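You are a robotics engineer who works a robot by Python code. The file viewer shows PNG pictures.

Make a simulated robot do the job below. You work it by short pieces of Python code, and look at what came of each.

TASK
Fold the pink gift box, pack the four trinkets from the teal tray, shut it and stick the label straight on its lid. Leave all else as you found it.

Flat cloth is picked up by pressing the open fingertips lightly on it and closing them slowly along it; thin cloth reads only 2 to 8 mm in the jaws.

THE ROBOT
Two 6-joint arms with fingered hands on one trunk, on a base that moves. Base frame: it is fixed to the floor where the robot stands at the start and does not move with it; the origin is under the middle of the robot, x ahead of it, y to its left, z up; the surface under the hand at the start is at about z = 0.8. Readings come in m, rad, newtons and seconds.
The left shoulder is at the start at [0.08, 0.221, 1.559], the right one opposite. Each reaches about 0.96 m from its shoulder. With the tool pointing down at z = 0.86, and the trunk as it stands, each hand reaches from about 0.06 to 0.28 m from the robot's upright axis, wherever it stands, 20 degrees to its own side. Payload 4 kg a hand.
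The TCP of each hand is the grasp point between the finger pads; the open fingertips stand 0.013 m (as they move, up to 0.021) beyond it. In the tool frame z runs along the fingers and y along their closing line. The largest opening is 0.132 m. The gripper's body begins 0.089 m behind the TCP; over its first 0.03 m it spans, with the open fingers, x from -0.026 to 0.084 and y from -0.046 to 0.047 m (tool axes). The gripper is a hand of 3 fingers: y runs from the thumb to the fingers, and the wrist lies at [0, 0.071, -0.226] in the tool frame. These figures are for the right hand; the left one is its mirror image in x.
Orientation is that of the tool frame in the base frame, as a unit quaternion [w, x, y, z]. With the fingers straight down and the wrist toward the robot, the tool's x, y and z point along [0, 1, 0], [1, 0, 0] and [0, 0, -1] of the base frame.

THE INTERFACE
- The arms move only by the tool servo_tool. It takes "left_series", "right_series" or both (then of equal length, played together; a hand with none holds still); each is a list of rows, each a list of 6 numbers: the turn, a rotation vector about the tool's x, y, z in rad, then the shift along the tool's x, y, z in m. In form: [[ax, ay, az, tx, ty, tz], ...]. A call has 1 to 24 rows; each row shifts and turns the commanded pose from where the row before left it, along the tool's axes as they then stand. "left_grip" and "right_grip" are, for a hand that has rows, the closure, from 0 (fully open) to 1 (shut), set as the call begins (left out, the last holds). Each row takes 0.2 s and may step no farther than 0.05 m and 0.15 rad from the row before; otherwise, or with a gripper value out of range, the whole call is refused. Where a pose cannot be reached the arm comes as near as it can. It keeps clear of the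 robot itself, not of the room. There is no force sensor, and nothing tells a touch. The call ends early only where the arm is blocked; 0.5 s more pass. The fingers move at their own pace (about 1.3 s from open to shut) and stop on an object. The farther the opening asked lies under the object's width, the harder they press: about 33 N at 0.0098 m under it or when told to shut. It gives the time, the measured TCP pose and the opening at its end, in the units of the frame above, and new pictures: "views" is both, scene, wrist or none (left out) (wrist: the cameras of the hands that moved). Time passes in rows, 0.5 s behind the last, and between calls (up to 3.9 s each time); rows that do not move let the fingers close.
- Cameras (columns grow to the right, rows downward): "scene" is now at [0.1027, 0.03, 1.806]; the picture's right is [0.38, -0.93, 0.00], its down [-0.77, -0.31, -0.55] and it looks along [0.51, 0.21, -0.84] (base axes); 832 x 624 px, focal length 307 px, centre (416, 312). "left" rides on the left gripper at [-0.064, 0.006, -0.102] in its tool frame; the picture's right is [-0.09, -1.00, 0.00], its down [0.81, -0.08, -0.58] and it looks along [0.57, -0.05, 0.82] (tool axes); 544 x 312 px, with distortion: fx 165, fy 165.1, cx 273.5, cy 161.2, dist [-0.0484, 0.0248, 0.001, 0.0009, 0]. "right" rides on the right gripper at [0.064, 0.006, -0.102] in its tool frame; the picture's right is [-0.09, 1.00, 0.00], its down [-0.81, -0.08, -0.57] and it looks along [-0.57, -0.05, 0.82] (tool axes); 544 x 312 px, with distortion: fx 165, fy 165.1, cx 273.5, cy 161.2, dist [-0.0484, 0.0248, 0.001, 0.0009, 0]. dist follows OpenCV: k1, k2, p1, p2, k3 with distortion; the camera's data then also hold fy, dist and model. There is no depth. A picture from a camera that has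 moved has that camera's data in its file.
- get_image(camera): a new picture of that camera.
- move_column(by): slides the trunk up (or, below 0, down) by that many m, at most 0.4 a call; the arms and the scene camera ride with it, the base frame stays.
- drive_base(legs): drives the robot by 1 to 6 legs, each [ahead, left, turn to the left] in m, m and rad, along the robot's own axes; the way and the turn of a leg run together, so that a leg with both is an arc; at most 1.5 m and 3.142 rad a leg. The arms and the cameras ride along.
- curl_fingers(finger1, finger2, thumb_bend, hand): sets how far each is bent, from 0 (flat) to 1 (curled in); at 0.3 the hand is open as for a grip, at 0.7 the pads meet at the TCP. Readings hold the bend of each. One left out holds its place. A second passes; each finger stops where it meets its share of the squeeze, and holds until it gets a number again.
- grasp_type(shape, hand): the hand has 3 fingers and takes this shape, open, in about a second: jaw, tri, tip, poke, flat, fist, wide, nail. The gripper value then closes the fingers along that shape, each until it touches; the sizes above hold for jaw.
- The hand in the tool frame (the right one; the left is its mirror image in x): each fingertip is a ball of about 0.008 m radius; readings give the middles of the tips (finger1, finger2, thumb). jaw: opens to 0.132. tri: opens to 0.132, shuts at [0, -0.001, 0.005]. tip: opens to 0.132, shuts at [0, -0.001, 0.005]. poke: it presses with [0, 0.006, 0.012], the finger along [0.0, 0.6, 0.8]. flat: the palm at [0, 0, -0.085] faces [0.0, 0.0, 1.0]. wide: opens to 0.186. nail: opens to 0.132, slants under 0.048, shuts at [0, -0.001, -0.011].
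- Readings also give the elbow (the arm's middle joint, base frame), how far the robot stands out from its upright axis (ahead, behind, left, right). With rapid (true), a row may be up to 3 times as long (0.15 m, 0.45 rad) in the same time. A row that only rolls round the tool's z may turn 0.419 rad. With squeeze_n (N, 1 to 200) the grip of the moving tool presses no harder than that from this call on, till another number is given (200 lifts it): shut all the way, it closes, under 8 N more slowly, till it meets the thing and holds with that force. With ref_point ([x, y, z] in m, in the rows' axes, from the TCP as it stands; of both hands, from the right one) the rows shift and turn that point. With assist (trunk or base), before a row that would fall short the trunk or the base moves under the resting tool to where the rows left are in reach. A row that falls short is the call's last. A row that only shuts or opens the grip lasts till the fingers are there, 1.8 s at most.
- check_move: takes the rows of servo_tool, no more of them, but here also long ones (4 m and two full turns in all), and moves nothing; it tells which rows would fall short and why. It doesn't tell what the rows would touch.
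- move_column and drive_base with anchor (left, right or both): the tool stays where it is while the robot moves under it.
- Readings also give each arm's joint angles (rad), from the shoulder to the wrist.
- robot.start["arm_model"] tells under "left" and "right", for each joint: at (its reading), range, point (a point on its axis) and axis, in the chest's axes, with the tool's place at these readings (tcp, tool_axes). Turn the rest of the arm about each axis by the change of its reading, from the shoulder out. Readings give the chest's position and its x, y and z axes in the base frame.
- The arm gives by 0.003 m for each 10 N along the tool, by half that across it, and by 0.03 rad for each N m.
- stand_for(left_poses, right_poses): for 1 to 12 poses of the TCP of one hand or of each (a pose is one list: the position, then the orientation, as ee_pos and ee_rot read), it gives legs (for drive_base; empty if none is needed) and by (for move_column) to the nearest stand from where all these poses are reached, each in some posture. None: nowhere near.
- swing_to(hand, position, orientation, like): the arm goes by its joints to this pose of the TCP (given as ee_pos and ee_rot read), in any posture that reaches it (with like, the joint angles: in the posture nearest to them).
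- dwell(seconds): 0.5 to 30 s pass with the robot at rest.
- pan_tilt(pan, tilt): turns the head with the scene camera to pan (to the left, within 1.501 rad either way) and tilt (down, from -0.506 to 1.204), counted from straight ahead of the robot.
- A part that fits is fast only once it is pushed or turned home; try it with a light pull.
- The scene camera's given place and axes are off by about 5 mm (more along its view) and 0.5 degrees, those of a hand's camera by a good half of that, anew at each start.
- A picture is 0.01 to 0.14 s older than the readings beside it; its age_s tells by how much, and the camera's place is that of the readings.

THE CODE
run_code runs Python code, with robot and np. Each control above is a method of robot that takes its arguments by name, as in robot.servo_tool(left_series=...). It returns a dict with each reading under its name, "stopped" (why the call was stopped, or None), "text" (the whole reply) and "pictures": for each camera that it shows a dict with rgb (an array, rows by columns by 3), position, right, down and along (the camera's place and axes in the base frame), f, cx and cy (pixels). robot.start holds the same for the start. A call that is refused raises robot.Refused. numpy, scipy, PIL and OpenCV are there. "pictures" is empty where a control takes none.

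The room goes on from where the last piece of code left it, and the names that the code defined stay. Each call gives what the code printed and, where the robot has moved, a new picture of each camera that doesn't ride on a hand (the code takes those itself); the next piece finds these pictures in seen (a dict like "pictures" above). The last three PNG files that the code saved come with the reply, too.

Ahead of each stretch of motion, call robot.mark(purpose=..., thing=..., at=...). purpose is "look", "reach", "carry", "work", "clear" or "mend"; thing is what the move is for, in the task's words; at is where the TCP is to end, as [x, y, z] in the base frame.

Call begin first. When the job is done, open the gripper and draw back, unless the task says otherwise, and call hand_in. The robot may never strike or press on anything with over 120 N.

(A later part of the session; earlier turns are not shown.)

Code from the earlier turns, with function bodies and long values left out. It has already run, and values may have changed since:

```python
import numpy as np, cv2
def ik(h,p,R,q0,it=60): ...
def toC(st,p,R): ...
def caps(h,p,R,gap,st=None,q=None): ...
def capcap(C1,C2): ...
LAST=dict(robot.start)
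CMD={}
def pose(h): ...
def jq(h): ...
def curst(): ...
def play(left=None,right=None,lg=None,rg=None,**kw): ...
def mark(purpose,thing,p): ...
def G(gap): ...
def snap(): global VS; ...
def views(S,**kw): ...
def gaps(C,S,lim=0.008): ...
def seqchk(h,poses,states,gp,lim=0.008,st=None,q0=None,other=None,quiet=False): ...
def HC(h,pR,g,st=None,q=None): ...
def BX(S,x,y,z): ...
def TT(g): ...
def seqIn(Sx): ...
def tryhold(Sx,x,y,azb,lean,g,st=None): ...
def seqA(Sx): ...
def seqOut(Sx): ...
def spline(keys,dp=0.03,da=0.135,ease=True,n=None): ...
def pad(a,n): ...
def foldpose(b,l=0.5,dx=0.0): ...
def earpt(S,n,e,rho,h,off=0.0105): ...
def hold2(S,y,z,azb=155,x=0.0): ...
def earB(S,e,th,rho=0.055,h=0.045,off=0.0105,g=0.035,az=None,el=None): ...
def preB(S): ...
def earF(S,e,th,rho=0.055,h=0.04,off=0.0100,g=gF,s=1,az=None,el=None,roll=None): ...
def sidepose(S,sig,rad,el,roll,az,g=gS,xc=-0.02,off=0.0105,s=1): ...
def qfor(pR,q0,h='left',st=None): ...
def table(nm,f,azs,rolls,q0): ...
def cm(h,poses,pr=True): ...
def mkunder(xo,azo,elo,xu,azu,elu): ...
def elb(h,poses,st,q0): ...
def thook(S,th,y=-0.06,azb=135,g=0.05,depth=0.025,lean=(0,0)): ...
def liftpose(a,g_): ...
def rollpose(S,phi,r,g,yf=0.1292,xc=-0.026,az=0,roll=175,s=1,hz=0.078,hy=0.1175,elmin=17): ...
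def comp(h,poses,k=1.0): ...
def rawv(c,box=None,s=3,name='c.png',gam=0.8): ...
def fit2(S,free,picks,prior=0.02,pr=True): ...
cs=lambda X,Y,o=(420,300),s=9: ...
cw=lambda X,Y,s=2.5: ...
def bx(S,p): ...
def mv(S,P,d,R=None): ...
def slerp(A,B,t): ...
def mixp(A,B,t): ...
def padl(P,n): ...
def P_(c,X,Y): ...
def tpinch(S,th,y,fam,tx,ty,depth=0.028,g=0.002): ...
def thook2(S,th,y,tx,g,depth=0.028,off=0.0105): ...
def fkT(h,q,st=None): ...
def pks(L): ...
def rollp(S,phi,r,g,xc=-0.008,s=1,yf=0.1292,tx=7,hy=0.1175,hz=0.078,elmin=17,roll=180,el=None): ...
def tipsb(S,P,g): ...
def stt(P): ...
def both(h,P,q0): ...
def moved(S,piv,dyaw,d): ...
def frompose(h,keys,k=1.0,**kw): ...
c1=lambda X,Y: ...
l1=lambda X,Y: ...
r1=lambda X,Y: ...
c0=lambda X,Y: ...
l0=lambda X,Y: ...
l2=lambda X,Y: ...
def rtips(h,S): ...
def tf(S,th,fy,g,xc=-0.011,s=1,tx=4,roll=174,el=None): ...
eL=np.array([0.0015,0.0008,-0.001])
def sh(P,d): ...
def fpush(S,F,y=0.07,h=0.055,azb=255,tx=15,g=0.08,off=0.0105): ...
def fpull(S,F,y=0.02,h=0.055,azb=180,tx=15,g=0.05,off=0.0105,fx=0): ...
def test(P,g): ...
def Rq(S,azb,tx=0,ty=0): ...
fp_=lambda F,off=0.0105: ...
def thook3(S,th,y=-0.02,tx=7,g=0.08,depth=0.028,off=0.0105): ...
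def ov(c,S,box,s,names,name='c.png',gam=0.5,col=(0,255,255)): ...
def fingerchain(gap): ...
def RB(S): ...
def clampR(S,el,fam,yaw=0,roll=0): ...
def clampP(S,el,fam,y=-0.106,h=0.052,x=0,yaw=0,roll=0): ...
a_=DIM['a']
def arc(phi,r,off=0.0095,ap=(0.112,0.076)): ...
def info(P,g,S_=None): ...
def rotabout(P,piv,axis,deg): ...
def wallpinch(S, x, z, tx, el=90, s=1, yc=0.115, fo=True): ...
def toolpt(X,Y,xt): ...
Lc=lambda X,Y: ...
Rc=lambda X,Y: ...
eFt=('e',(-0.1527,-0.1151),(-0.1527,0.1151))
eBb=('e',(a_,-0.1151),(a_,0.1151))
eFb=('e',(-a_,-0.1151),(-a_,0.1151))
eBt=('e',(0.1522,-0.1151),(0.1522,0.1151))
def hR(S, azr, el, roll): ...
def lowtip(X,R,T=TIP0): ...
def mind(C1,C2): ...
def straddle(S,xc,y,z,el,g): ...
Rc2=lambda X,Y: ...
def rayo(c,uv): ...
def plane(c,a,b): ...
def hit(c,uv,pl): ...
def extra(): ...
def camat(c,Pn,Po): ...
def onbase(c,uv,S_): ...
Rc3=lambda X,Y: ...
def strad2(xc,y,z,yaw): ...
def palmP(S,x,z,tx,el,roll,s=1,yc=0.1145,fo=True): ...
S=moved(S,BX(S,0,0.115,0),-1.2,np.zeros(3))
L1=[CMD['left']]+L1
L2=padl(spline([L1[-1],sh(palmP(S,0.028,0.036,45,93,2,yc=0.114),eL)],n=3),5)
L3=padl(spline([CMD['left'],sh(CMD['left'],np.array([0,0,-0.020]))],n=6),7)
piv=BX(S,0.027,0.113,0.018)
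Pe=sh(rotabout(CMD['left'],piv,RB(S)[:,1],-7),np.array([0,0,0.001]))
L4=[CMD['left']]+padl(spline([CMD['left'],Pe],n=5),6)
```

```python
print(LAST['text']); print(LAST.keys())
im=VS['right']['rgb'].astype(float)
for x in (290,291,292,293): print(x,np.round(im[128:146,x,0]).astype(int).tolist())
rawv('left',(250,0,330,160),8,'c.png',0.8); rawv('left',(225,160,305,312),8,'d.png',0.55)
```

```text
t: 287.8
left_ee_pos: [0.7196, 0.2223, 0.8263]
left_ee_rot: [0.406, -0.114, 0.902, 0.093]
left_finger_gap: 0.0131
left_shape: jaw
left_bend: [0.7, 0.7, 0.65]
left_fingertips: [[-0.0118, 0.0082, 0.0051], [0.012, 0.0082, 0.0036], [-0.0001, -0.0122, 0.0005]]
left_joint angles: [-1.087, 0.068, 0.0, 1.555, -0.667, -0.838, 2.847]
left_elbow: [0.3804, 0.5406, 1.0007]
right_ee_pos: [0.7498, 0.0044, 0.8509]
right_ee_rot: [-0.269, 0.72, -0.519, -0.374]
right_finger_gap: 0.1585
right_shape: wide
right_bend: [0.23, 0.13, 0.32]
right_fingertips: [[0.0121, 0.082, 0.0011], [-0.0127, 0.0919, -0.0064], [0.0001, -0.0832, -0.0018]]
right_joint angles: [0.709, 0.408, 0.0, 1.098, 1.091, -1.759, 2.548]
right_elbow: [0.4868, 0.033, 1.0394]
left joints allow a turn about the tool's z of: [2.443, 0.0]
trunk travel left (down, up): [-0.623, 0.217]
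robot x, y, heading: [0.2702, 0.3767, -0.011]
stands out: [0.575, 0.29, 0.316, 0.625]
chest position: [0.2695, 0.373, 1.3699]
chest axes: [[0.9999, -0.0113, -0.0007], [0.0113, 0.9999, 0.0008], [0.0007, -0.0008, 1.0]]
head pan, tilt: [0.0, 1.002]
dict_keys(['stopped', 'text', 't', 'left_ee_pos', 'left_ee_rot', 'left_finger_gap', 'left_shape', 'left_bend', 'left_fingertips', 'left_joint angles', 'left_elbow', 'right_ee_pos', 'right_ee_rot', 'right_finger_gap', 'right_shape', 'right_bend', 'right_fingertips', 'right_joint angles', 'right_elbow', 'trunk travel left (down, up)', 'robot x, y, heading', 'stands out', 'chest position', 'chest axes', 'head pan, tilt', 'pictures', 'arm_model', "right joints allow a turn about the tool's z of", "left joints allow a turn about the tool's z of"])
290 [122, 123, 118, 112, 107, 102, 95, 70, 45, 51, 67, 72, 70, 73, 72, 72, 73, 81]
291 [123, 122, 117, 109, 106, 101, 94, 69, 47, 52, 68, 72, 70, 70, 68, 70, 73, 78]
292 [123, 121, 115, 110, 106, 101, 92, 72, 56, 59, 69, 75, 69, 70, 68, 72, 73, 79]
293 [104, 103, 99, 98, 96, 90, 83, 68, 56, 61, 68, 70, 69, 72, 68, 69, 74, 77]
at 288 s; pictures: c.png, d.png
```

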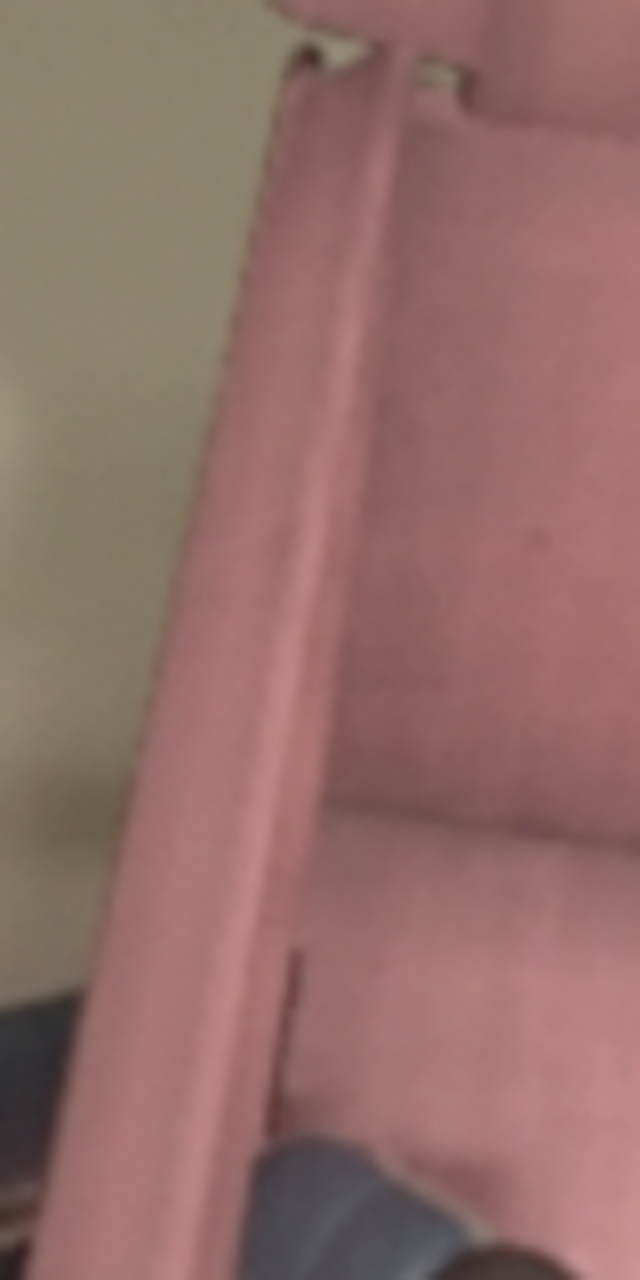

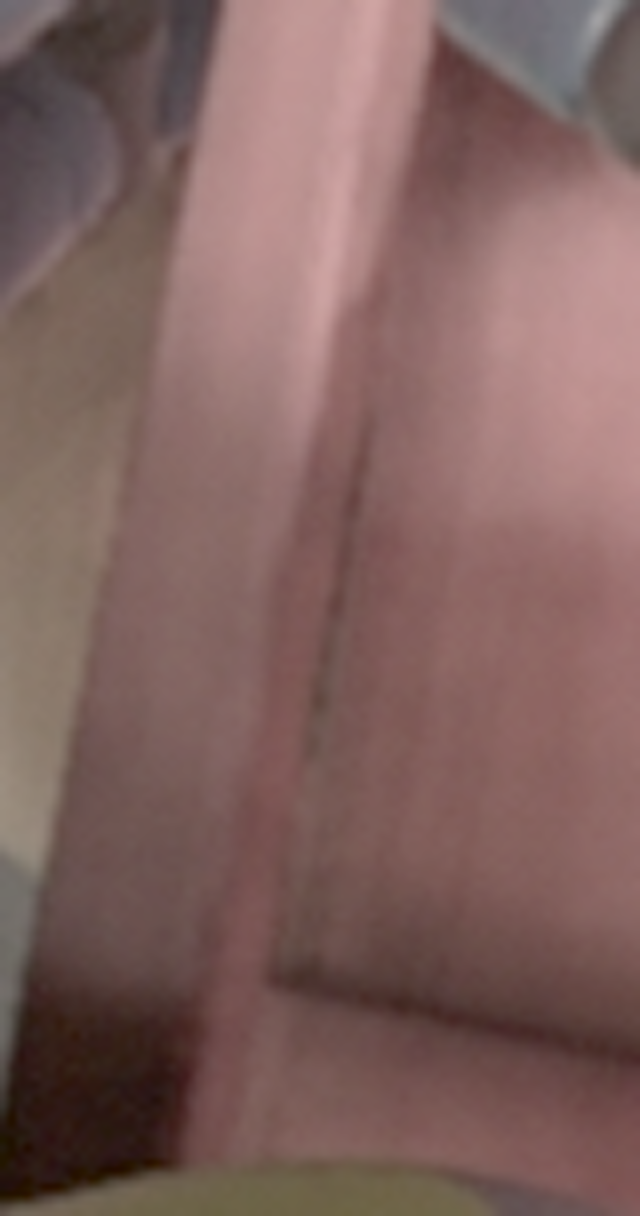

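```python
L5=padl(spline([CMD['left'],sh(CMD['left'],np.array([0,0,-0.007]))],n=4),6)
cm('left',L5)
play(left=L5,right=[CMD['right']]*6,squeeze_n=6)
print(LAST['left_fingertips'],rtips('left',S)); extra()
snap(); im=VS['right']['rgb'].astype(float)
for x in (289,290,291,292,293): print(x,np.round(im[128:146,x,0]).astype(int).tolist())
rawv('right',(230,130,400,260),7,'d.png',0.6); rawv('left',(250,0,330,160),8,'c.png',0.8)
```

```text
CM: every row is in reach
left p [0.6429 0.3904 0.8251] err mm [-1.3 -2.6 10.3] deg [-1.7  2.5 -0. ] gap 0.0145 q [-1.08  0.06  1.56 -0.65 -0.8   2.84]
right p [0.7261 0.1896 0.8503] err mm [-0.3 -2.3  1.3] deg [-0.  -0.1  0.3] gap 0.1561 q [ 0.71  0.41  1.09  1.09 -1.76  2.55]
[[-0.0122, 0.0107, 0.0064], [0.0119, 0.0121, 0.0058], [0.0007, -0.0185, 0.0034]] [array([0.0372, 0.1228, 0.0277]), array([0.0209, 0.1249, 0.01  ]), array([0.0269, 0.0939, 0.0183])]
['t: 289.9'] None
289 [136, 135, 133, 124, 113, 107, 99, 81, 75, 90, 94, 97, 94, 98, 98, 97, 103, 104]
290 [135, 135, 131, 119, 113, 106, 93, 70, 60, 80, 84, 84, 81, 84, 84, 84, 95, 95]
291 [135, 133, 128, 118, 111, 105, 90, 64, 55, 78, 82, 82, 80, 84, 83, 82, 91, 93]
292 [135, 134, 128, 117, 110, 102, 90, 61, 51, 76, 82, 83, 80, 81, 83, 83, 90, 92]
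293 [134, 134, 127, 118, 110, 102, 91, 61, 50, 77, 81, 82, 79, 81, 81, 80, 91, 92]
at 290 s; pictures: scene, d.png, c.png
```

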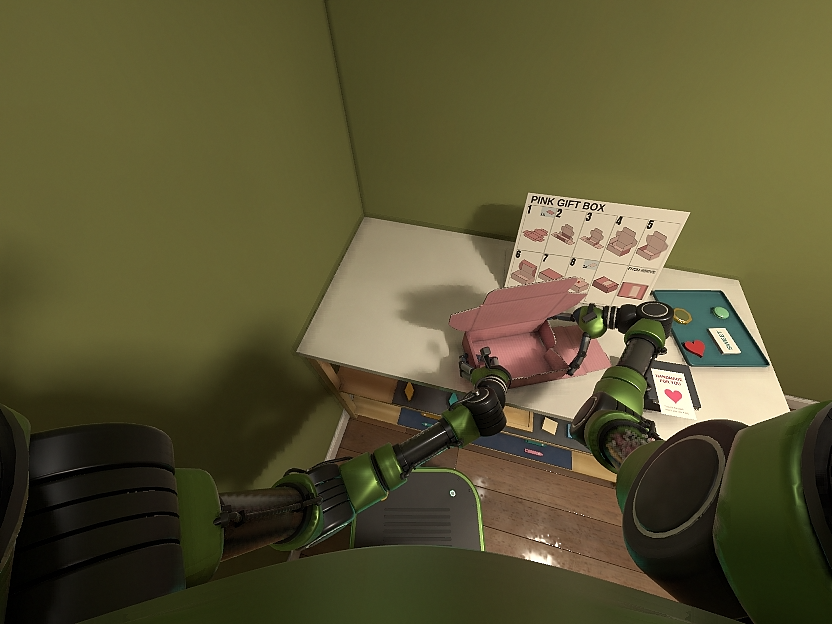

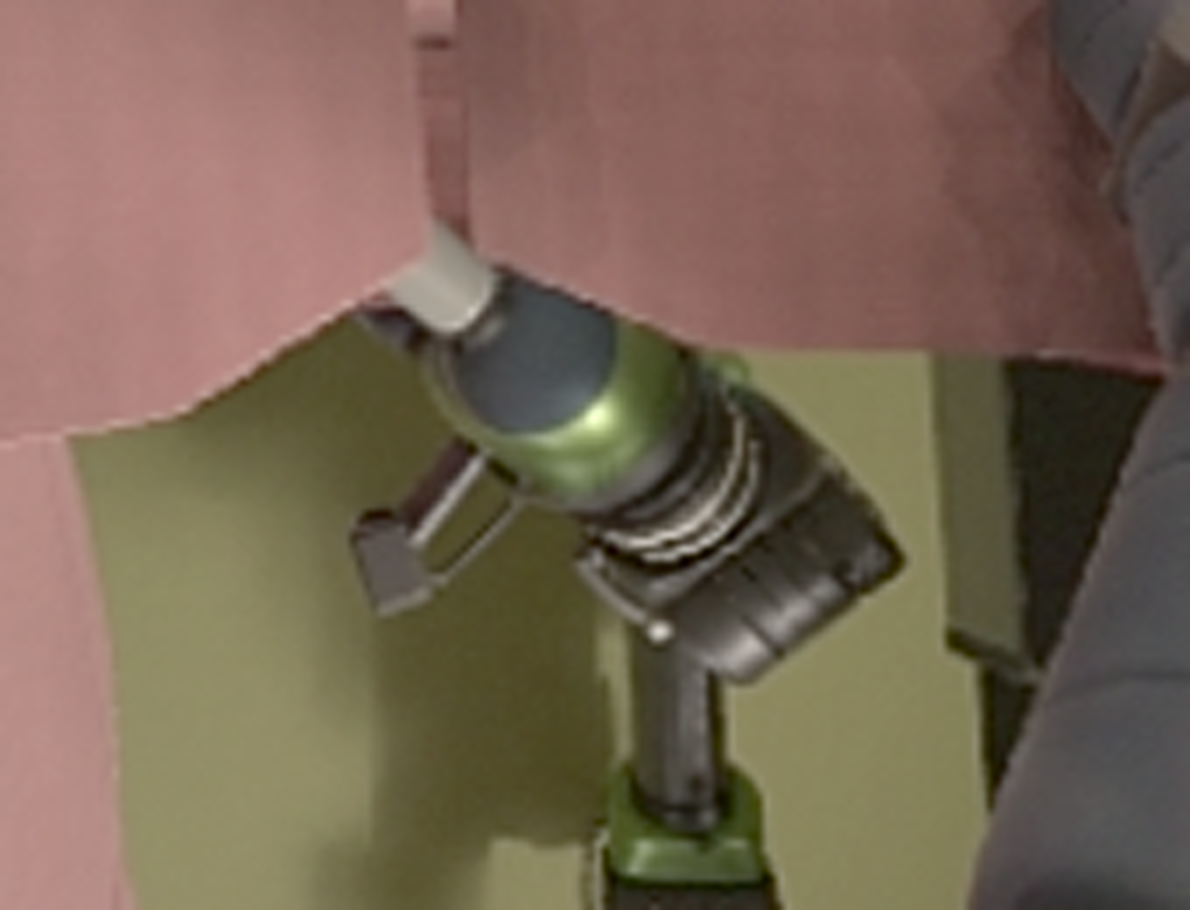

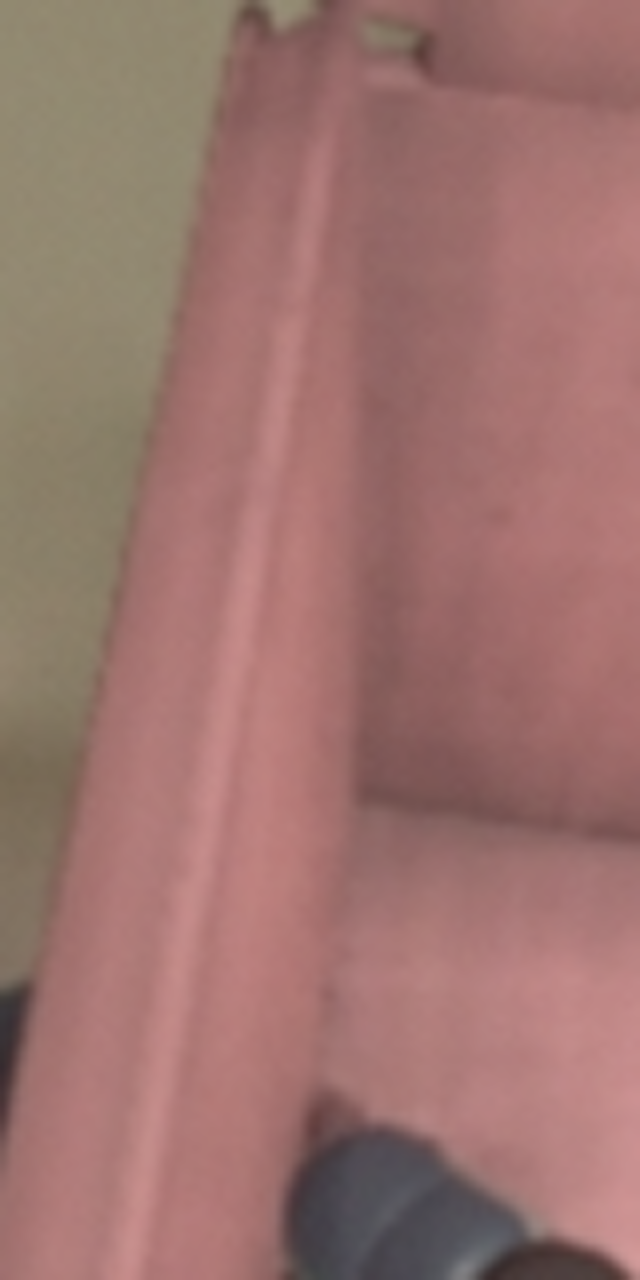

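```python
views(dict(S,tL=42,IL=130))
```

```text
at 290 s; pictures: a.png, b.png
```

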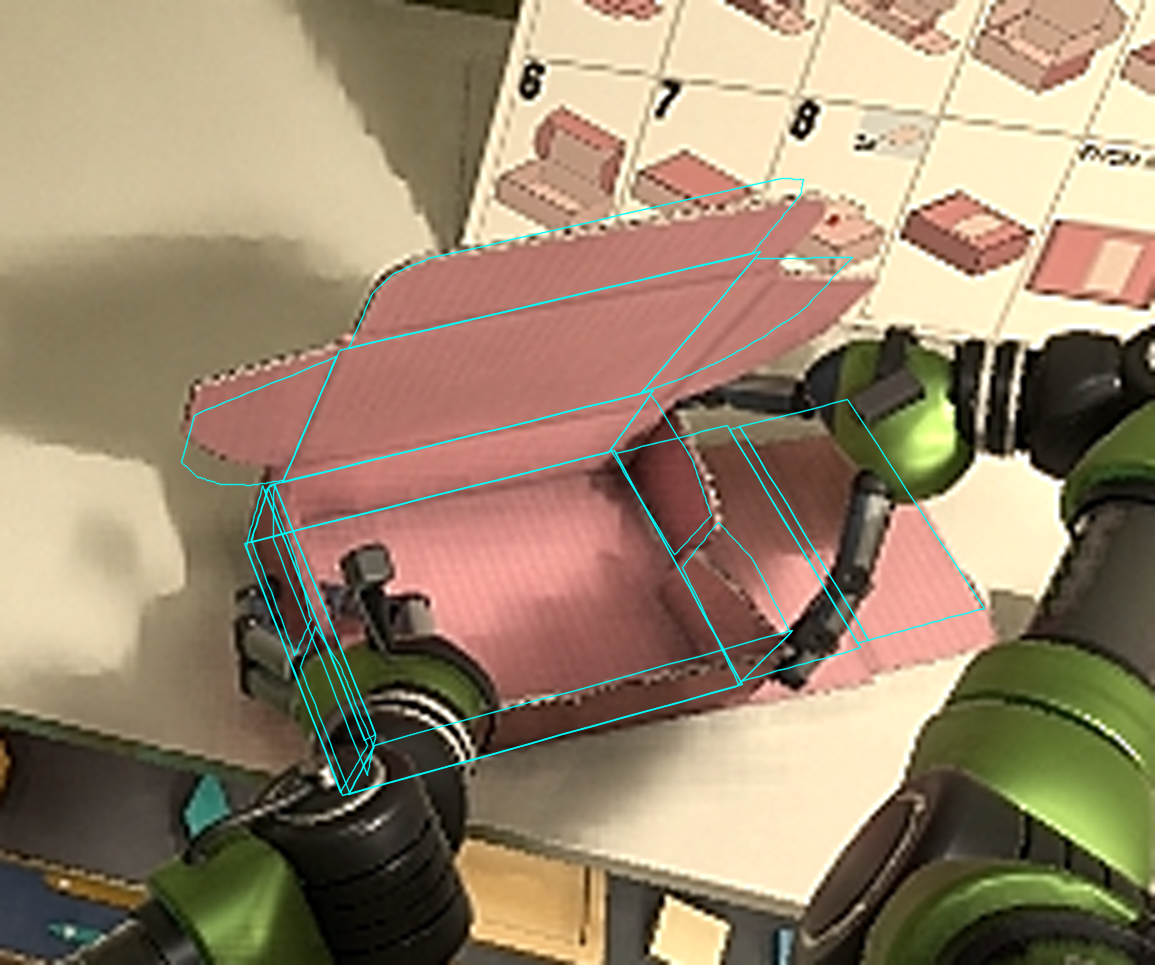

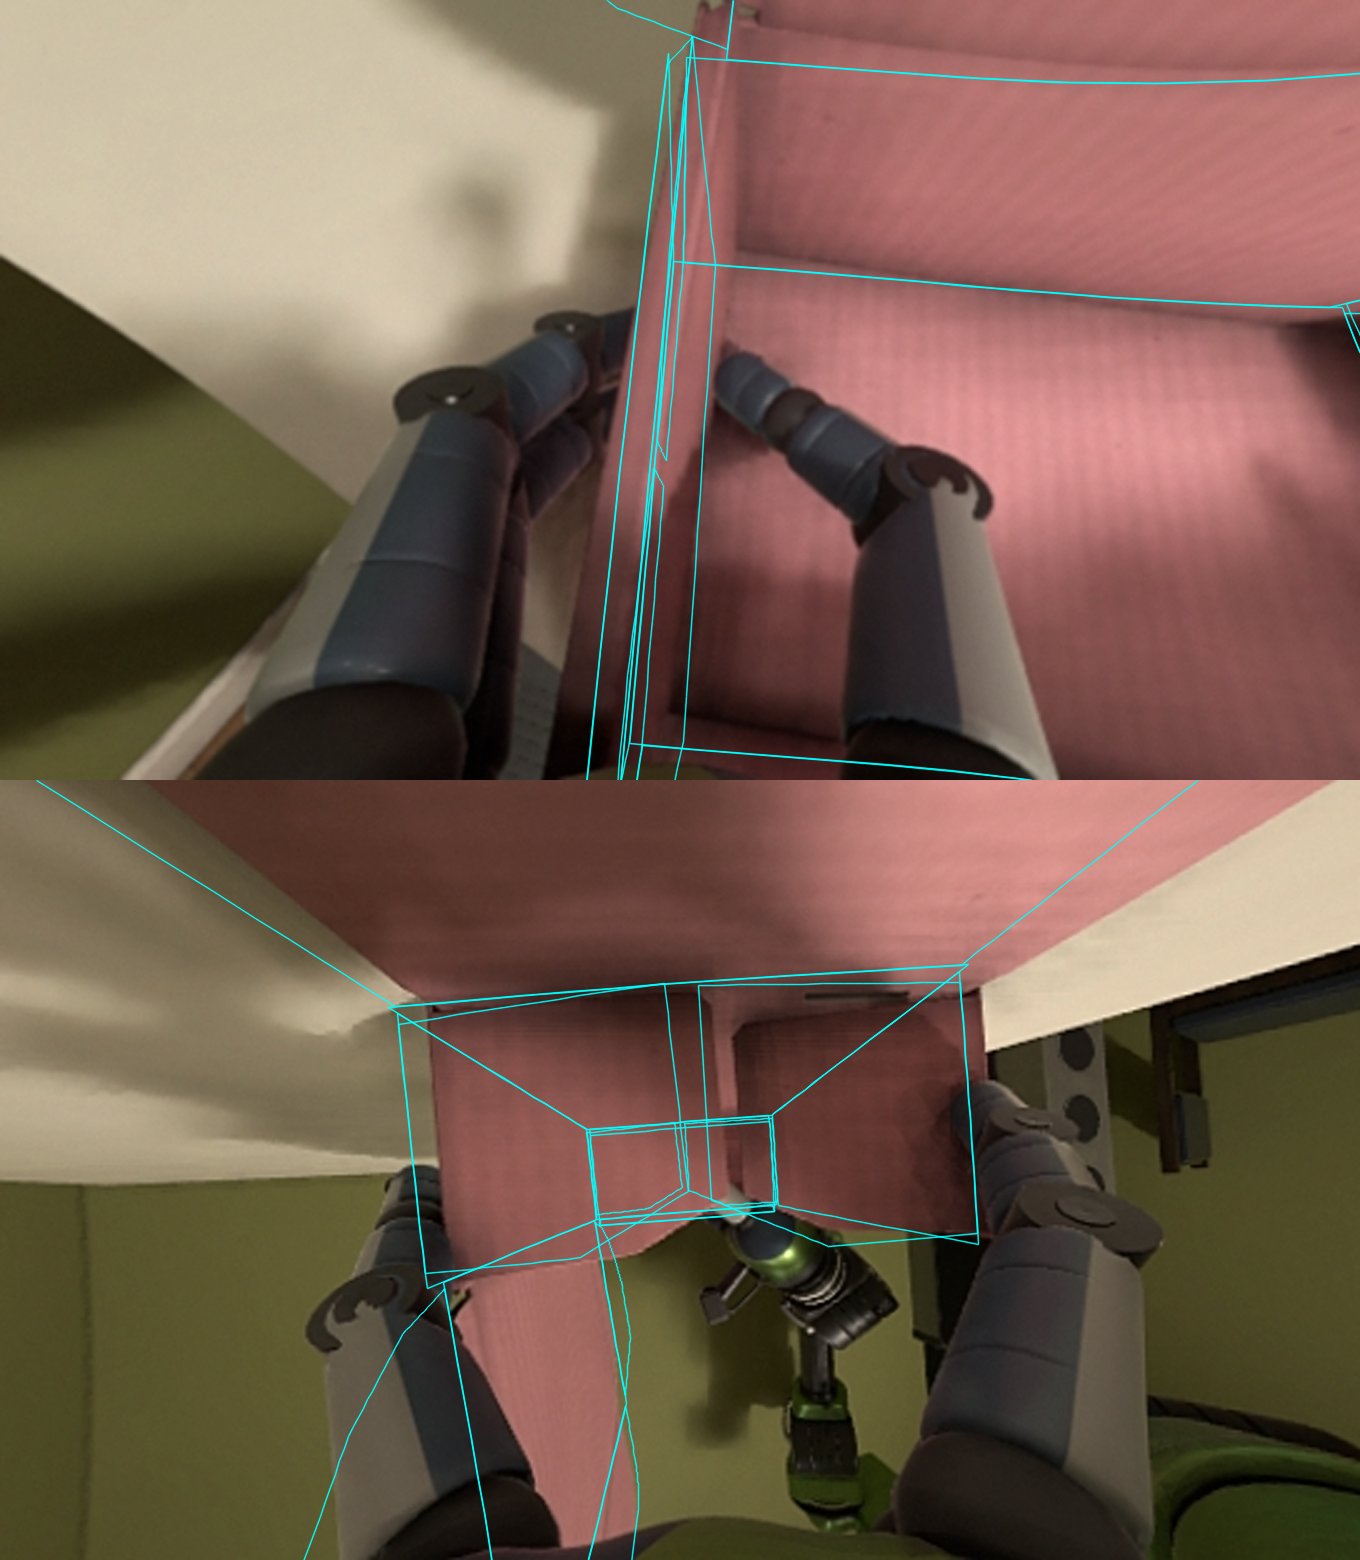

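```python
eSo=('e',(-0.0722,0.1937,-0.0012),(0.0722,0.1937,-0.0012))
pk=pks([('scene','dL',(0.2717,0.1736),195,385),('scene','dR',(0.2717,-0.1736),877,277),('scene','IR',(-0.0722,-0.2747),998,645),('scene','B',(0.1522,-0.1151),675,408),('scene','B',(0.1522,0.1151),268,468),
('scene','F',eFt,520,704),('scene','F',eFt,700,668),('scene','F',('e',(-a_,-0.1151,-0.002),(-a_,0.1151,-0.002)),560,738),('scene','F',('e',(-a_,-0.1151,-0.002),(-a_,0.1151,-0.002)),720,708),
('left','B',eBb,745,249),('left','B',eBb,1260,322),('left','F',eFb,680,713),('left','F',eFb,830,737),('left','B',eBt,765,27),('left','B',eBt,1200,68),
('left','SL',eSo,697,20),('left','SL',eSo,622,370),('left','SL',eSo,556,700),('left','IL',(0.0722,0.2747,-0.0012),737,247),('left','IL',(-0.0722,0.2747,-0.0012),670,712),
('right','B',(a_,-0.1165,-0.0015),428,1005),('right','F',(-a_,-0.1165,-0.0015),982,988),('right','B',(0.15,-0.1165,-0.0015),455,1278),
('right','base',(-0.025,-0.111),805,997),('right','base',(-0.057,-0.111),908,995)])
S16=fit2(dict(S,tL=42,IL=130),['u','v','yaw','F','B','lid','SL','IL'],pk)
print(rtips('left',S16)); print(rtips('right',S16)); P=pose('left'); print(bx(S16,P[0]-0.128*P[1][:,2]),RB(S16).T@P[1])
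```

```text
{'u': 0.6727, 'v': 0.2823, 'yaw': 23.3911, 'F': 91.017, 'B': 90.976, 'lid': 3.8757, 'SL': 91.8823, 'IL': 127.4329} res [-1.  -0.1 -0.8  0.8 -0.8  1.8 -1.4 -0.7  0.4 -0.3 -0.5  0.4  1.   1.4  0.1  2.9  1.3  2.7 -0.3  2.5 -1.2 -0.2  1.2  1.3  0.7 -0.5 -2.3 -1.3 -1.6 -0.8 -1.3 -2.   1.6 -1.1 -0.1 -2.5 -0.1]
[array([0.0272, 0.1228, 0.0277]), array([0.0107, 0.1234, 0.01  ]), array([0.0196, 0.093 , 0.0183])]
[array([-0.0663, -0.1254,  0.0371]), array([-0.0803, -0.1189,  0.0598]), array([ 0.095 , -0.093 ,  0.0474])]
[-0.0799  0.096   0.106 ] [[-0.6574 -0.1084  0.7457]
 [-0.0301  0.9926  0.1178]
 [-0.753   0.055  -0.6557]]
at 290 s; pictures: none, as the robot has not moved
```

```python
S=dict(S16)
Rr=spline([CMD['right'],clampP(S,35,1,y=-0.112,h=0.046,x=-0.001,yaw=2),clampP(S,35,1,y=-0.106,h=0.046,x=0.0,yaw=0.5)],n=5)
Rc_=padl(spline([Rr[-1],clampP(S,35,1,y=-0.102,h=0.046,x=0.0,yaw=0.5)],n=2),4)
seqchk('right',Rr,[S]*5,[0.18]*5,lim=0.004,other=HC('left',pose('left'),0.022))
cm('right',Rr+Rc_)
mark('mend','pink gift box',Rc_[-1][0])
play(right=[CMD['right']]+Rr,rg=1-0.182/0.186)
print(LAST['right_finger_gap'],rtips('right',S))
play(right=Rc_,rg=1-0.158/0.186,squeeze_n=12)
print(LAST['right_finger_gap'],rtips('right',S)); print(rtips('left',S))
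L1=spline([CMD['left'],sh(palmP(S,0.026,0.033,50,91,1,yc=0.110),eL),sh(palmP(S,0.05,0.033,50,90,0,yc=0.112),eL)],n=6)
for P in (L1[0],L1[2],L1[-1]): info(P,0.04); print('   palm',bx(S,P[0]-0.128*P[1][:,2]))
seqchk('left',L1,[dict(S,tL=42,IL=115)]*6,[0.04]*6,lim=0.006,other=HC('right',pose('right'),0.16))
cm('left',L1)
snap(); views(S)
```

```text
right 5 rows; ikerr 0.0001 margin [1.11 1.47 1.06 1.76 0.27 0.37] max step 0.04 other (np.float64(0.071), 'elbow', 'wrist', 4) q end [ 0.76  0.32  1.23  1.11 -1.68  2.64]
    ('f22', 'F') rows 0-0 min 3.4 mm at 0
    ('f22', 'eFR') rows 0-0 min 3.9 mm at 0
    ('th0', 'dR') rows 0-0 min 3.0 mm at 0
   CM: every row is in reach
left p [0.6408 0.3914 0.8194] err mm [-3.4 -1.5  4.6] deg [-0.   0.6 -0. ] gap 0.0109 q [-1.1   0.06  1.53 -0.73 -0.79  2.88]
right p [0.7148 0.1852 0.8512] err mm [0.  0.2 2.2] deg [0.  0.  0.4] gap 0.1807 q [ 0.76  0.31  1.24  1.11 -1.7   2.64]
0.1807 [array([-0.0987, -0.1232,  0.0439]), array([-0.1039, -0.1116,  0.0665]), array([ 0.0991, -0.1143,  0.0552])]
left p [0.6408 0.3918 0.8194] err mm [-3.4 -1.1  4.6] deg [-0.2  0.6  0.2] gap 0.0097 q [-1.1   0.06  1.53 -0.73 -0.79  2.88]
right p [0.7134 0.187  0.8508] err mm [ 0.2 -1.7  1.8] deg [0.  0.1 0.6] gap 0.1781 q [ 0.76  0.3   1.25  1.11 -1.7   2.64]
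0.1781 [array([-0.0964, -0.1199,  0.0439]), array([-0.1038, -0.1106,  0.066 ]), array([ 0.0941, -0.1085,  0.0516])]
[array([0.0255, 0.1208, 0.0226]), array([0.0093, 0.1215, 0.0037]), array([0.018 , 0.0964, 0.0127])]
tcp [0.0181 0.1127 0.0179] z [ 0.7773  0.1041 -0.6205] tips [[0.012, 0.1409, 0.0069], [0.0269, 0.1413, 0.0257], [0.0238, 0.0843, 0.0139]] q [-1.08  0.05  1.53 -0.7  -0.75  2.85]
   palm [-0.0814  0.0994  0.0974]
tcp [0.0238 0.1104 0.0344] z [ 0.7668  0.0229 -0.6415] tips [[0.0197, 0.1387, 0.0227], [0.0351, 0.1383, 0.0411], [0.0271, 0.0815, 0.031]] q [-1.03  0.02  1.62 -0.52 -0.71  2.66]
   palm [-0.0744  0.1075  0.1165]
tcp [0.0486 0.1121 0.0346] z [ 0.766   0.     -0.6428] tips [[0.0447, 0.1401, 0.0222], [0.0602, 0.1401, 0.0405], [0.0517, 0.0831, 0.032]] q [-0.96  0.03  1.61 -0.44 -0.65  2.58]
   palm [-0.0494  0.1121  0.1168]
left 6 rows; ikerr 0.0001 margin [0.79 1.17 0.94 2.16 1.26 0.15] max step 0.10 other (np.float64(0.076), 'wrist', 'elbow', 0) q end [-0.96  0.03  1.61 -0.44 -0.65  2.58]
    ('f20', 'eFL') rows 0-0 min 3.4 mm at 0
    ('f20', 'SL') rows 0-0 min 2.1 mm at 0
    ('f20', 'tL') rows 0-0 min 5.2 mm at 0
    ('f22', 'table') rows 0-0 min 0.9 mm at 0
    ('th2', 'base') rows 0-0 min 5.3 mm at 0
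    ('th2', 'IL') rows 0-5 min -8.0 mm at 0
    ('palm', 'F') rows 0-1 min -13.2 mm at 0
    ('palm', 'eFL') rows 0-1 min -11.1 mm at 0
    ('palm', 'SL') rows 0-5 min -13.7 mm at 0
    ('palm', 'tL') rows 0-5 min -20.9 mm at 0
    ('palm', 'IL') rows 0-5 min -20.2 mm at 0
    ('body', 'F') rows 0-3 min -18.1 mm at 0
    ('body', 'eFL') rows 0-5 min -10.1 mm at 0
    ('body', 'SL') rows 0-5 min -11.4 mm at 0
    ('body', 'tL') rows 0-5 min -17.6 mm at 0
    ('body', 'IL') rows 0-5 min -19.7 mm at 0
   CM: every row is in reach
at 296 s; pictures: scene, a.png, b.png
```

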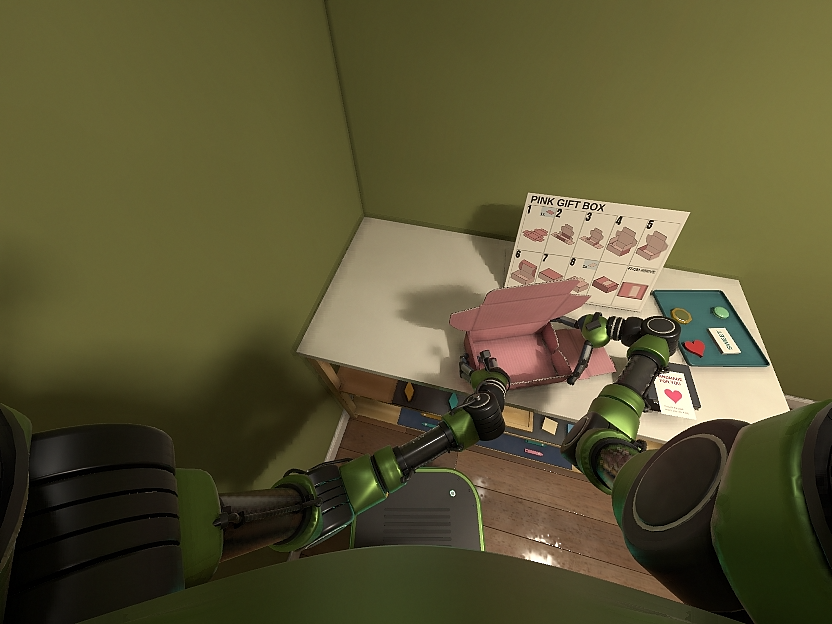

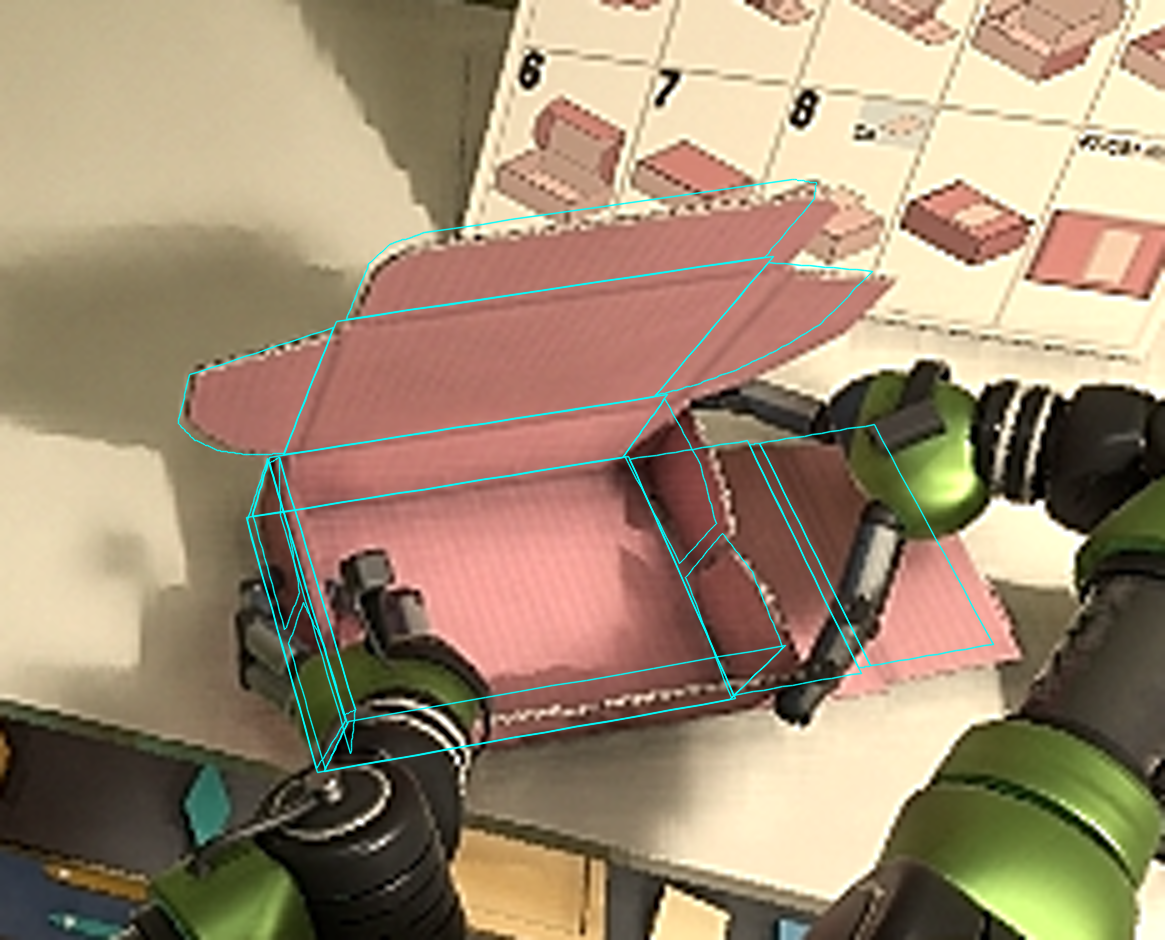

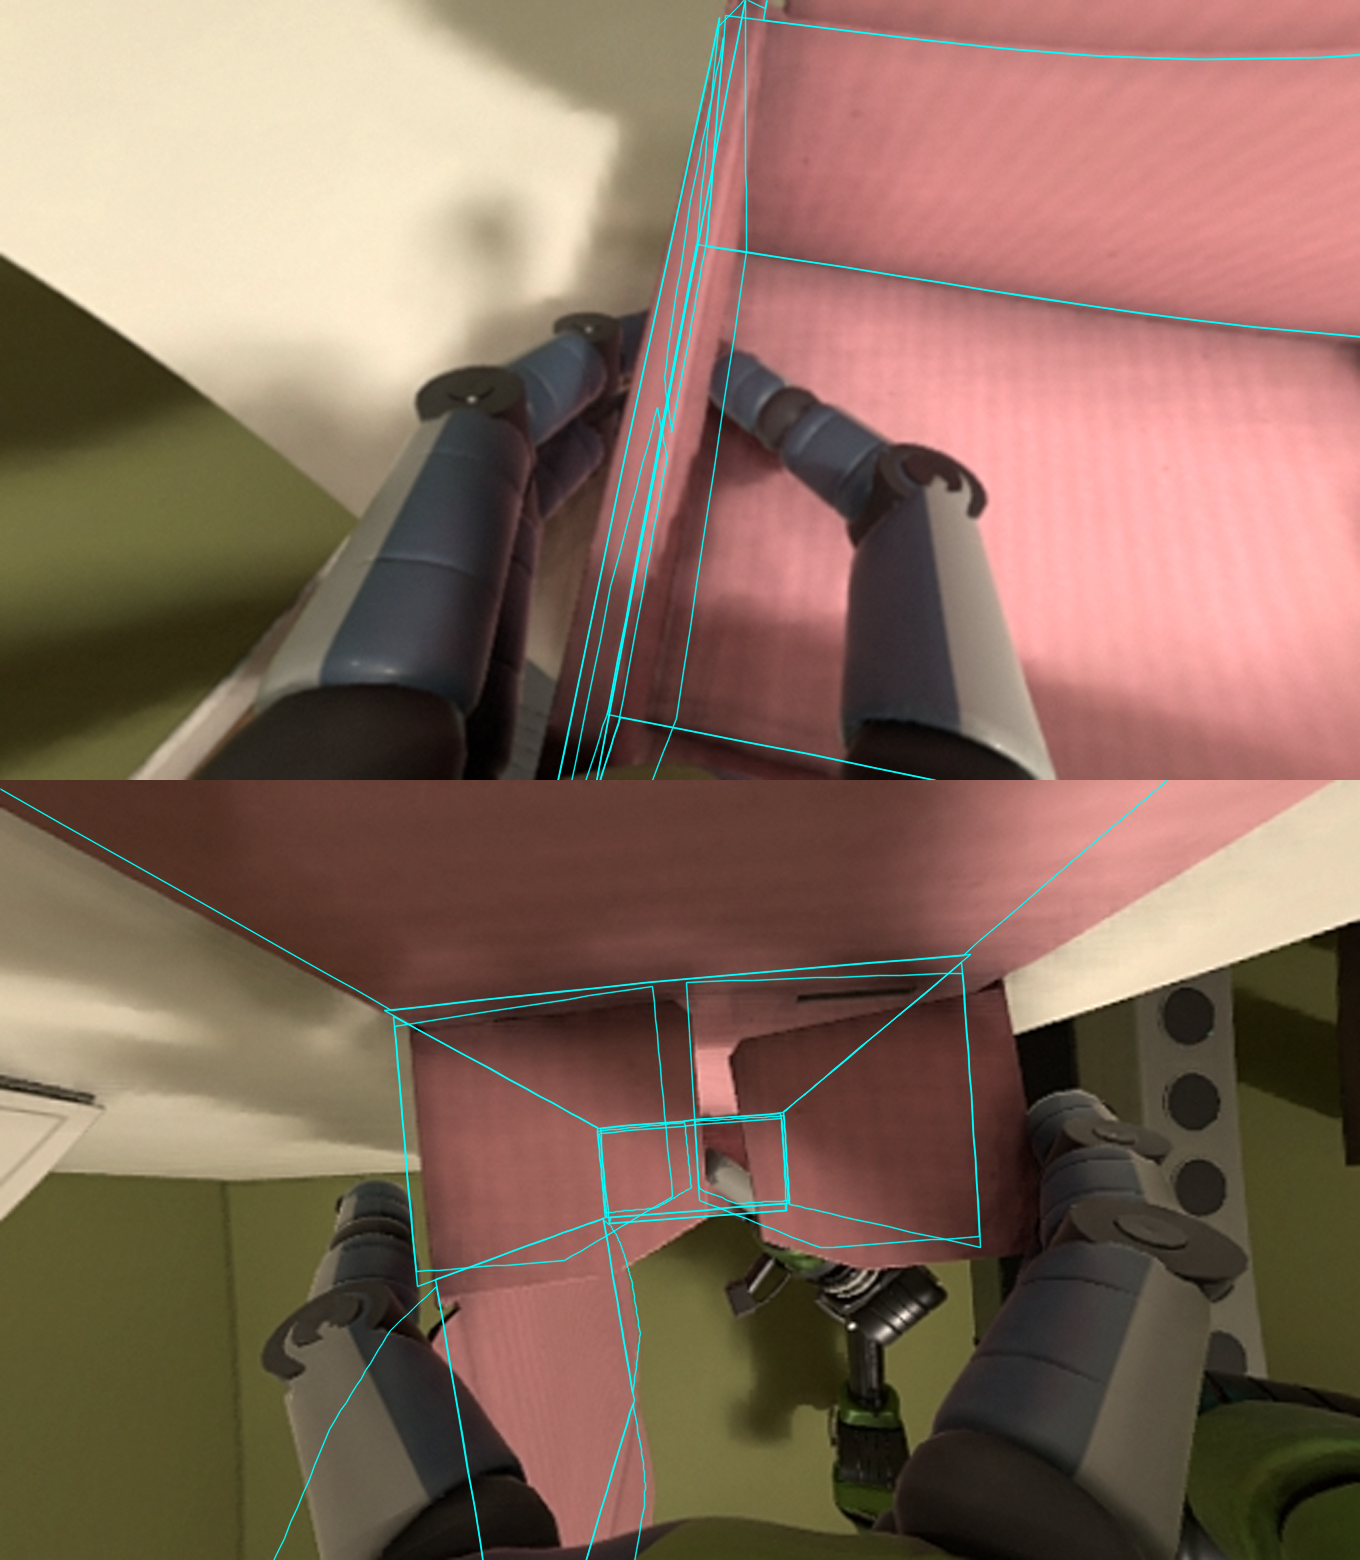

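```python
print(LAST['left_fingertips'],LAST['left_bend'])
rawv('left',(200,0,360,312),4,'c.png',0.65); rawv('right',(240,120,400,240),8,'d.png',0.55)
```

```text
[[-0.0121, 0.0067, 0.0058], [0.0128, 0.008, 0.0052], [0.0009, -0.0173, 0.0031]] [0.7, 0.7, 0.64]
at 296 s; pictures: c.png, d.png
```

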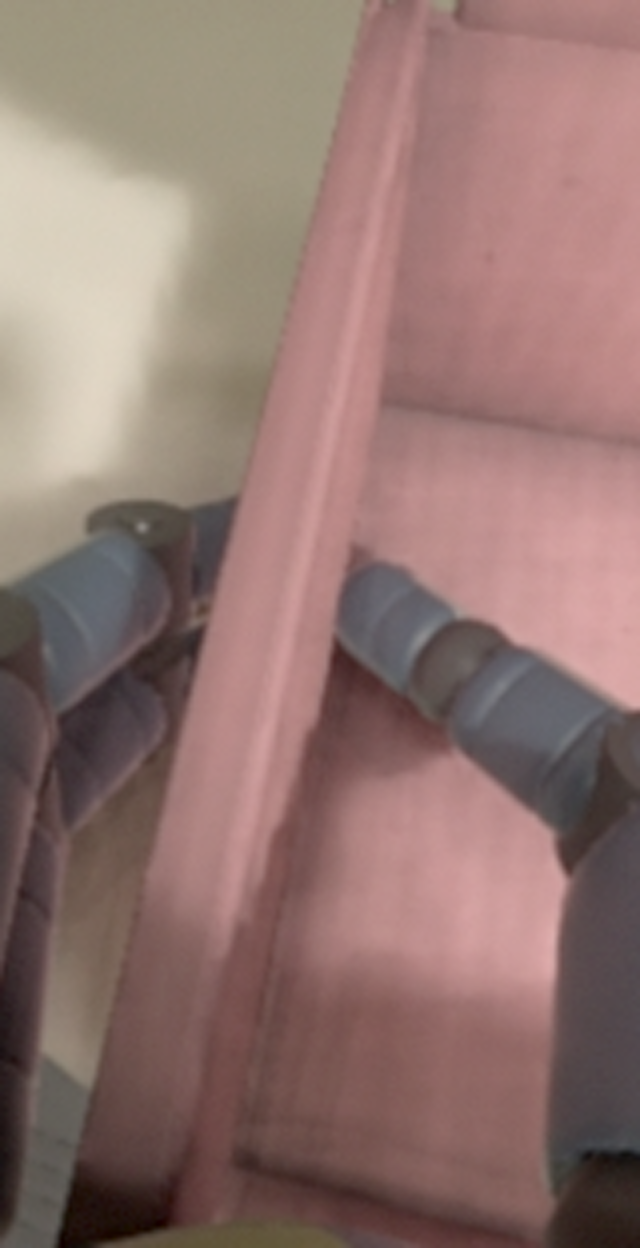

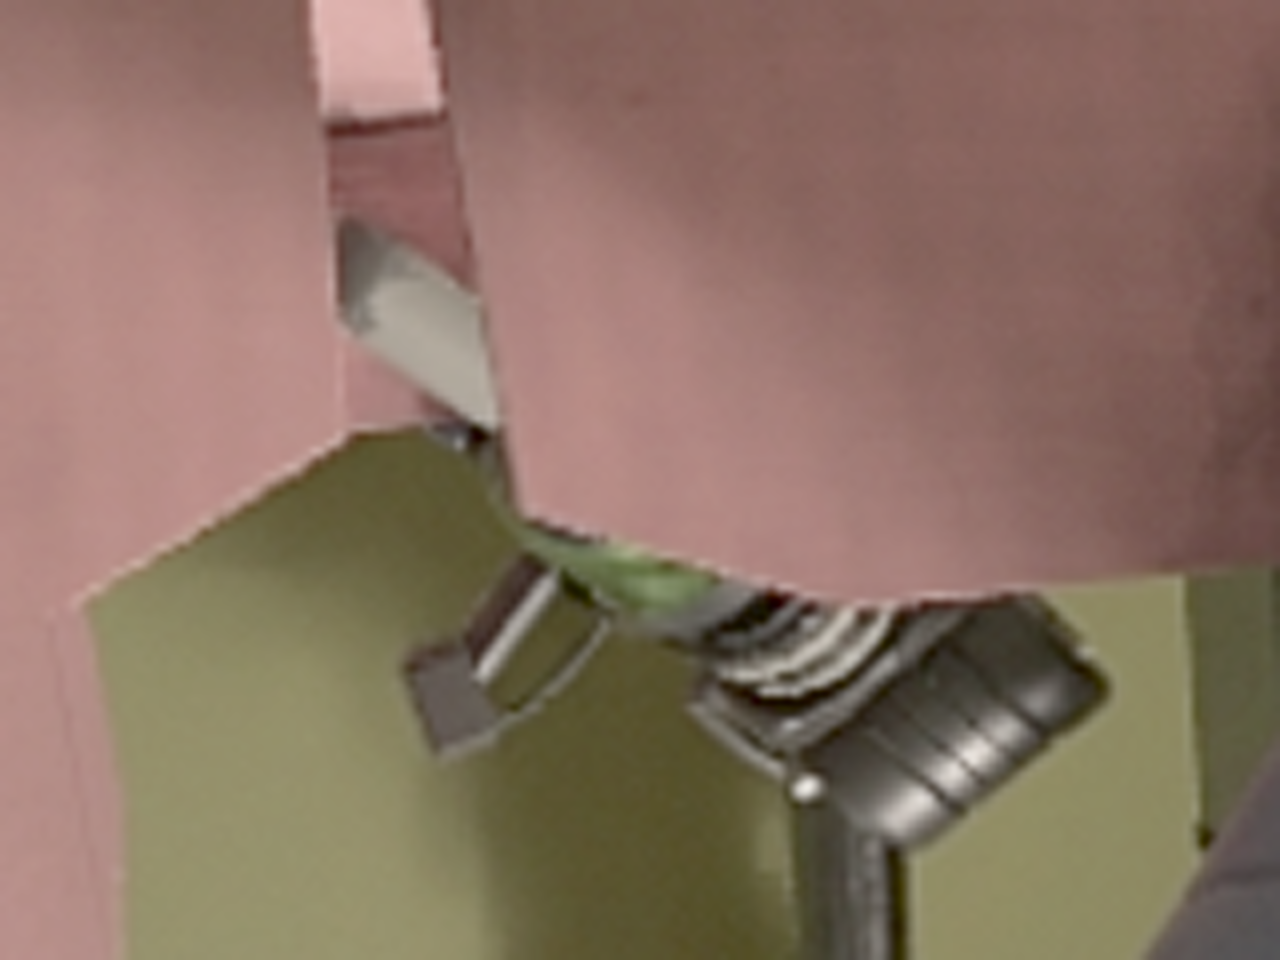

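```python
Sd=dict(S,SL=90.5,tL=65,IL=115,F=91,B=91,lid=4,eFR=90,eBR=90)
st=curst()
def strad3(S,xc,y,z,el,g,fi=0,yaw=0):
    A=np.array([0.012 if fi==0 else -0.012,g/2+0.008,0.005]); B=np.array([0,-g/2-0.009,0.004])
    ang=np.degrees(np.arctan2(A[0]-B[0],A[1]-B[1]))
    R=clampR(S,el,1,roll=ang,yaw=yaw)
    return (BX(S,xc,y,z)-R@((A+B)/2),R)
for dy in (0,8,15):
    S_=moved(Sd,BX(Sd,-0.02,0.115,0),dy,np.zeros(3))
    PLp=wallpinch(S_,-0.02,0.036,8,76,yc=0.1145)
    ql,_=ik('left',*toC(st,*PLp),jq('left'))
    oth=caps('left',*PLp,0.008,st,ql)
    print('dyaw',dy,'left q',np.round(ql,2))
    for fi,el,g,xc in ((0,38,0.08,-0.012),(0,50,0.08,-0.012),(1,38,0.07,-0.008),(1,28,0.075,-0.008)):
        P=strad3(S_,xc,0.110,0.086,el,g,fi)
        q,e=ik('right',*toC(st,*P),np.array([0.42,-0.08,1.9,1.03,-1.72,2.9])); C=caps('right',*P,g,st,q)
        print('  ',fi,el,g,'e',round(e,4),np.round(q,2),capcap(C,oth),[(k,round(v*1000)) for k,v in gaps(C,S_,0.008).items() if k[1] not in('tL','SL','eFL','eBL')])
```

```text
dyaw 0 left q [-0.72  0.02  1.8   0.55 -1.02  2.3 ]
   0 38 0.08 e 0.0 [ 0.36 -0.13  1.95  0.94 -1.44  3.14] (np.float64(0.01), 'f21', 'palm') [(('f12', 'IL'), 0), (('th2', 'IL'), 0)]
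   0 50 0.08 e 0.0 [ 0.26 -0.16  2.08  0.73 -1.41  3.17] (np.float64(0.005), 'f21', 'palm') [(('f12', 'IL'), 0), (('th2', 'IL'), 0)]
   1 38 0.07 e 0.0001 [ 0.4  -0.1   1.86  1.12 -1.46  2.84] (np.float64(0.007), 'f12', 'th1') [(('f12', 'IL'), 5), (('f22', 'IL'), 0), (('th2', 'IL'), 0)]
   1 28 0.075 e 0.0 [ 0.44 -0.08  1.73  1.27 -1.49  2.83] (np.float64(0.01), 'f12', 'th1') [(('f10', 'F'), 8), (('f11', 'F'), 6), (('f12', 'F'), 8), (('f12', 'IL'), 2), (('f22', 'IL'), 0), (('th2', 'IL'), 0)]
dyaw 8 left q [-0.76  0.    1.81  0.4  -0.94  2.49]
   0 38 0.08 e 0.0 [ 0.34 -0.07  1.89  0.97 -1.54  3.07] (np.float64(0.01), 'f21', 'palm') [(('f12', 'IL'), 0), (('th2', 'IL'), 0)]
   0 50 0.08 e 0.0 [ 0.25 -0.1   2.02  0.78 -1.5   3.08] (np.float64(0.005), 'f21', 'palm') [(('f12', 'IL'), 0), (('th2', 'IL'), 0)]
   1 38 0.07 e 0.0 [ 0.37 -0.03  1.78  1.14 -1.56  2.79] (np.float64(0.007), 'f12', 'th1') [(('f12', 'IL'), 5), (('f22', 'IL'), 0), (('th2', 'IL'), 0)]
   1 28 0.075 e 0.0 [ 0.41 -0.    1.65  1.28 -1.59  2.8 ] (np.float64(0.01), 'f12', 'th1') [(('f10', 'F'), 8), (('f11', 'F'), 6), (('f12', 'F'), 8), (('f12', 'IL'), 2), (('f22', 'IL'), 0), (('th2', 'IL'), 0)]
dyaw 15 left q [-0.8  -0.01  1.82  0.25 -0.89  2.68]
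   0 38 0.08 e 0.0 [ 0.31 -0.01  1.83  1.   -1.61  3.02] (np.float64(0.01), 'f21', 'palm') [(('f12', 'IL'), 0), (('th2', 'IL'), 0)]
   0 50 0.08 e 0.0 [ 0.24 -0.05  1.97  0.82 -1.57  3.  ] (np.float64(0.005), 'f21', 'palm') [(('f12', 'IL'), 0), (('th2', 'IL'), 0)]
   1 38 0.07 e 0.0001 [ 0.34  0.03  1.72  1.16 -1.65  2.75] (np.float64(0.007), 'f12', 'th1') [(('f12', 'IL'), 5), (('f22', 'IL'), 0), (('th2', 'IL'), 0)]
   1 28 0.075 e 0.0 [ 0.38  0.06  1.57  1.28 -1.67  2.76] (np.float64(0.01), 'f12', 'th1') [(('f10', 'F'), 8), (('f11', 'F'), 6), (('f12', 'F'), 8), (('f12', 'IL'), 2), (('f22', 'IL'), 0), (('th2', 'IL'), 0)]
at 296 s; pictures: none, as the robot has not moved
```

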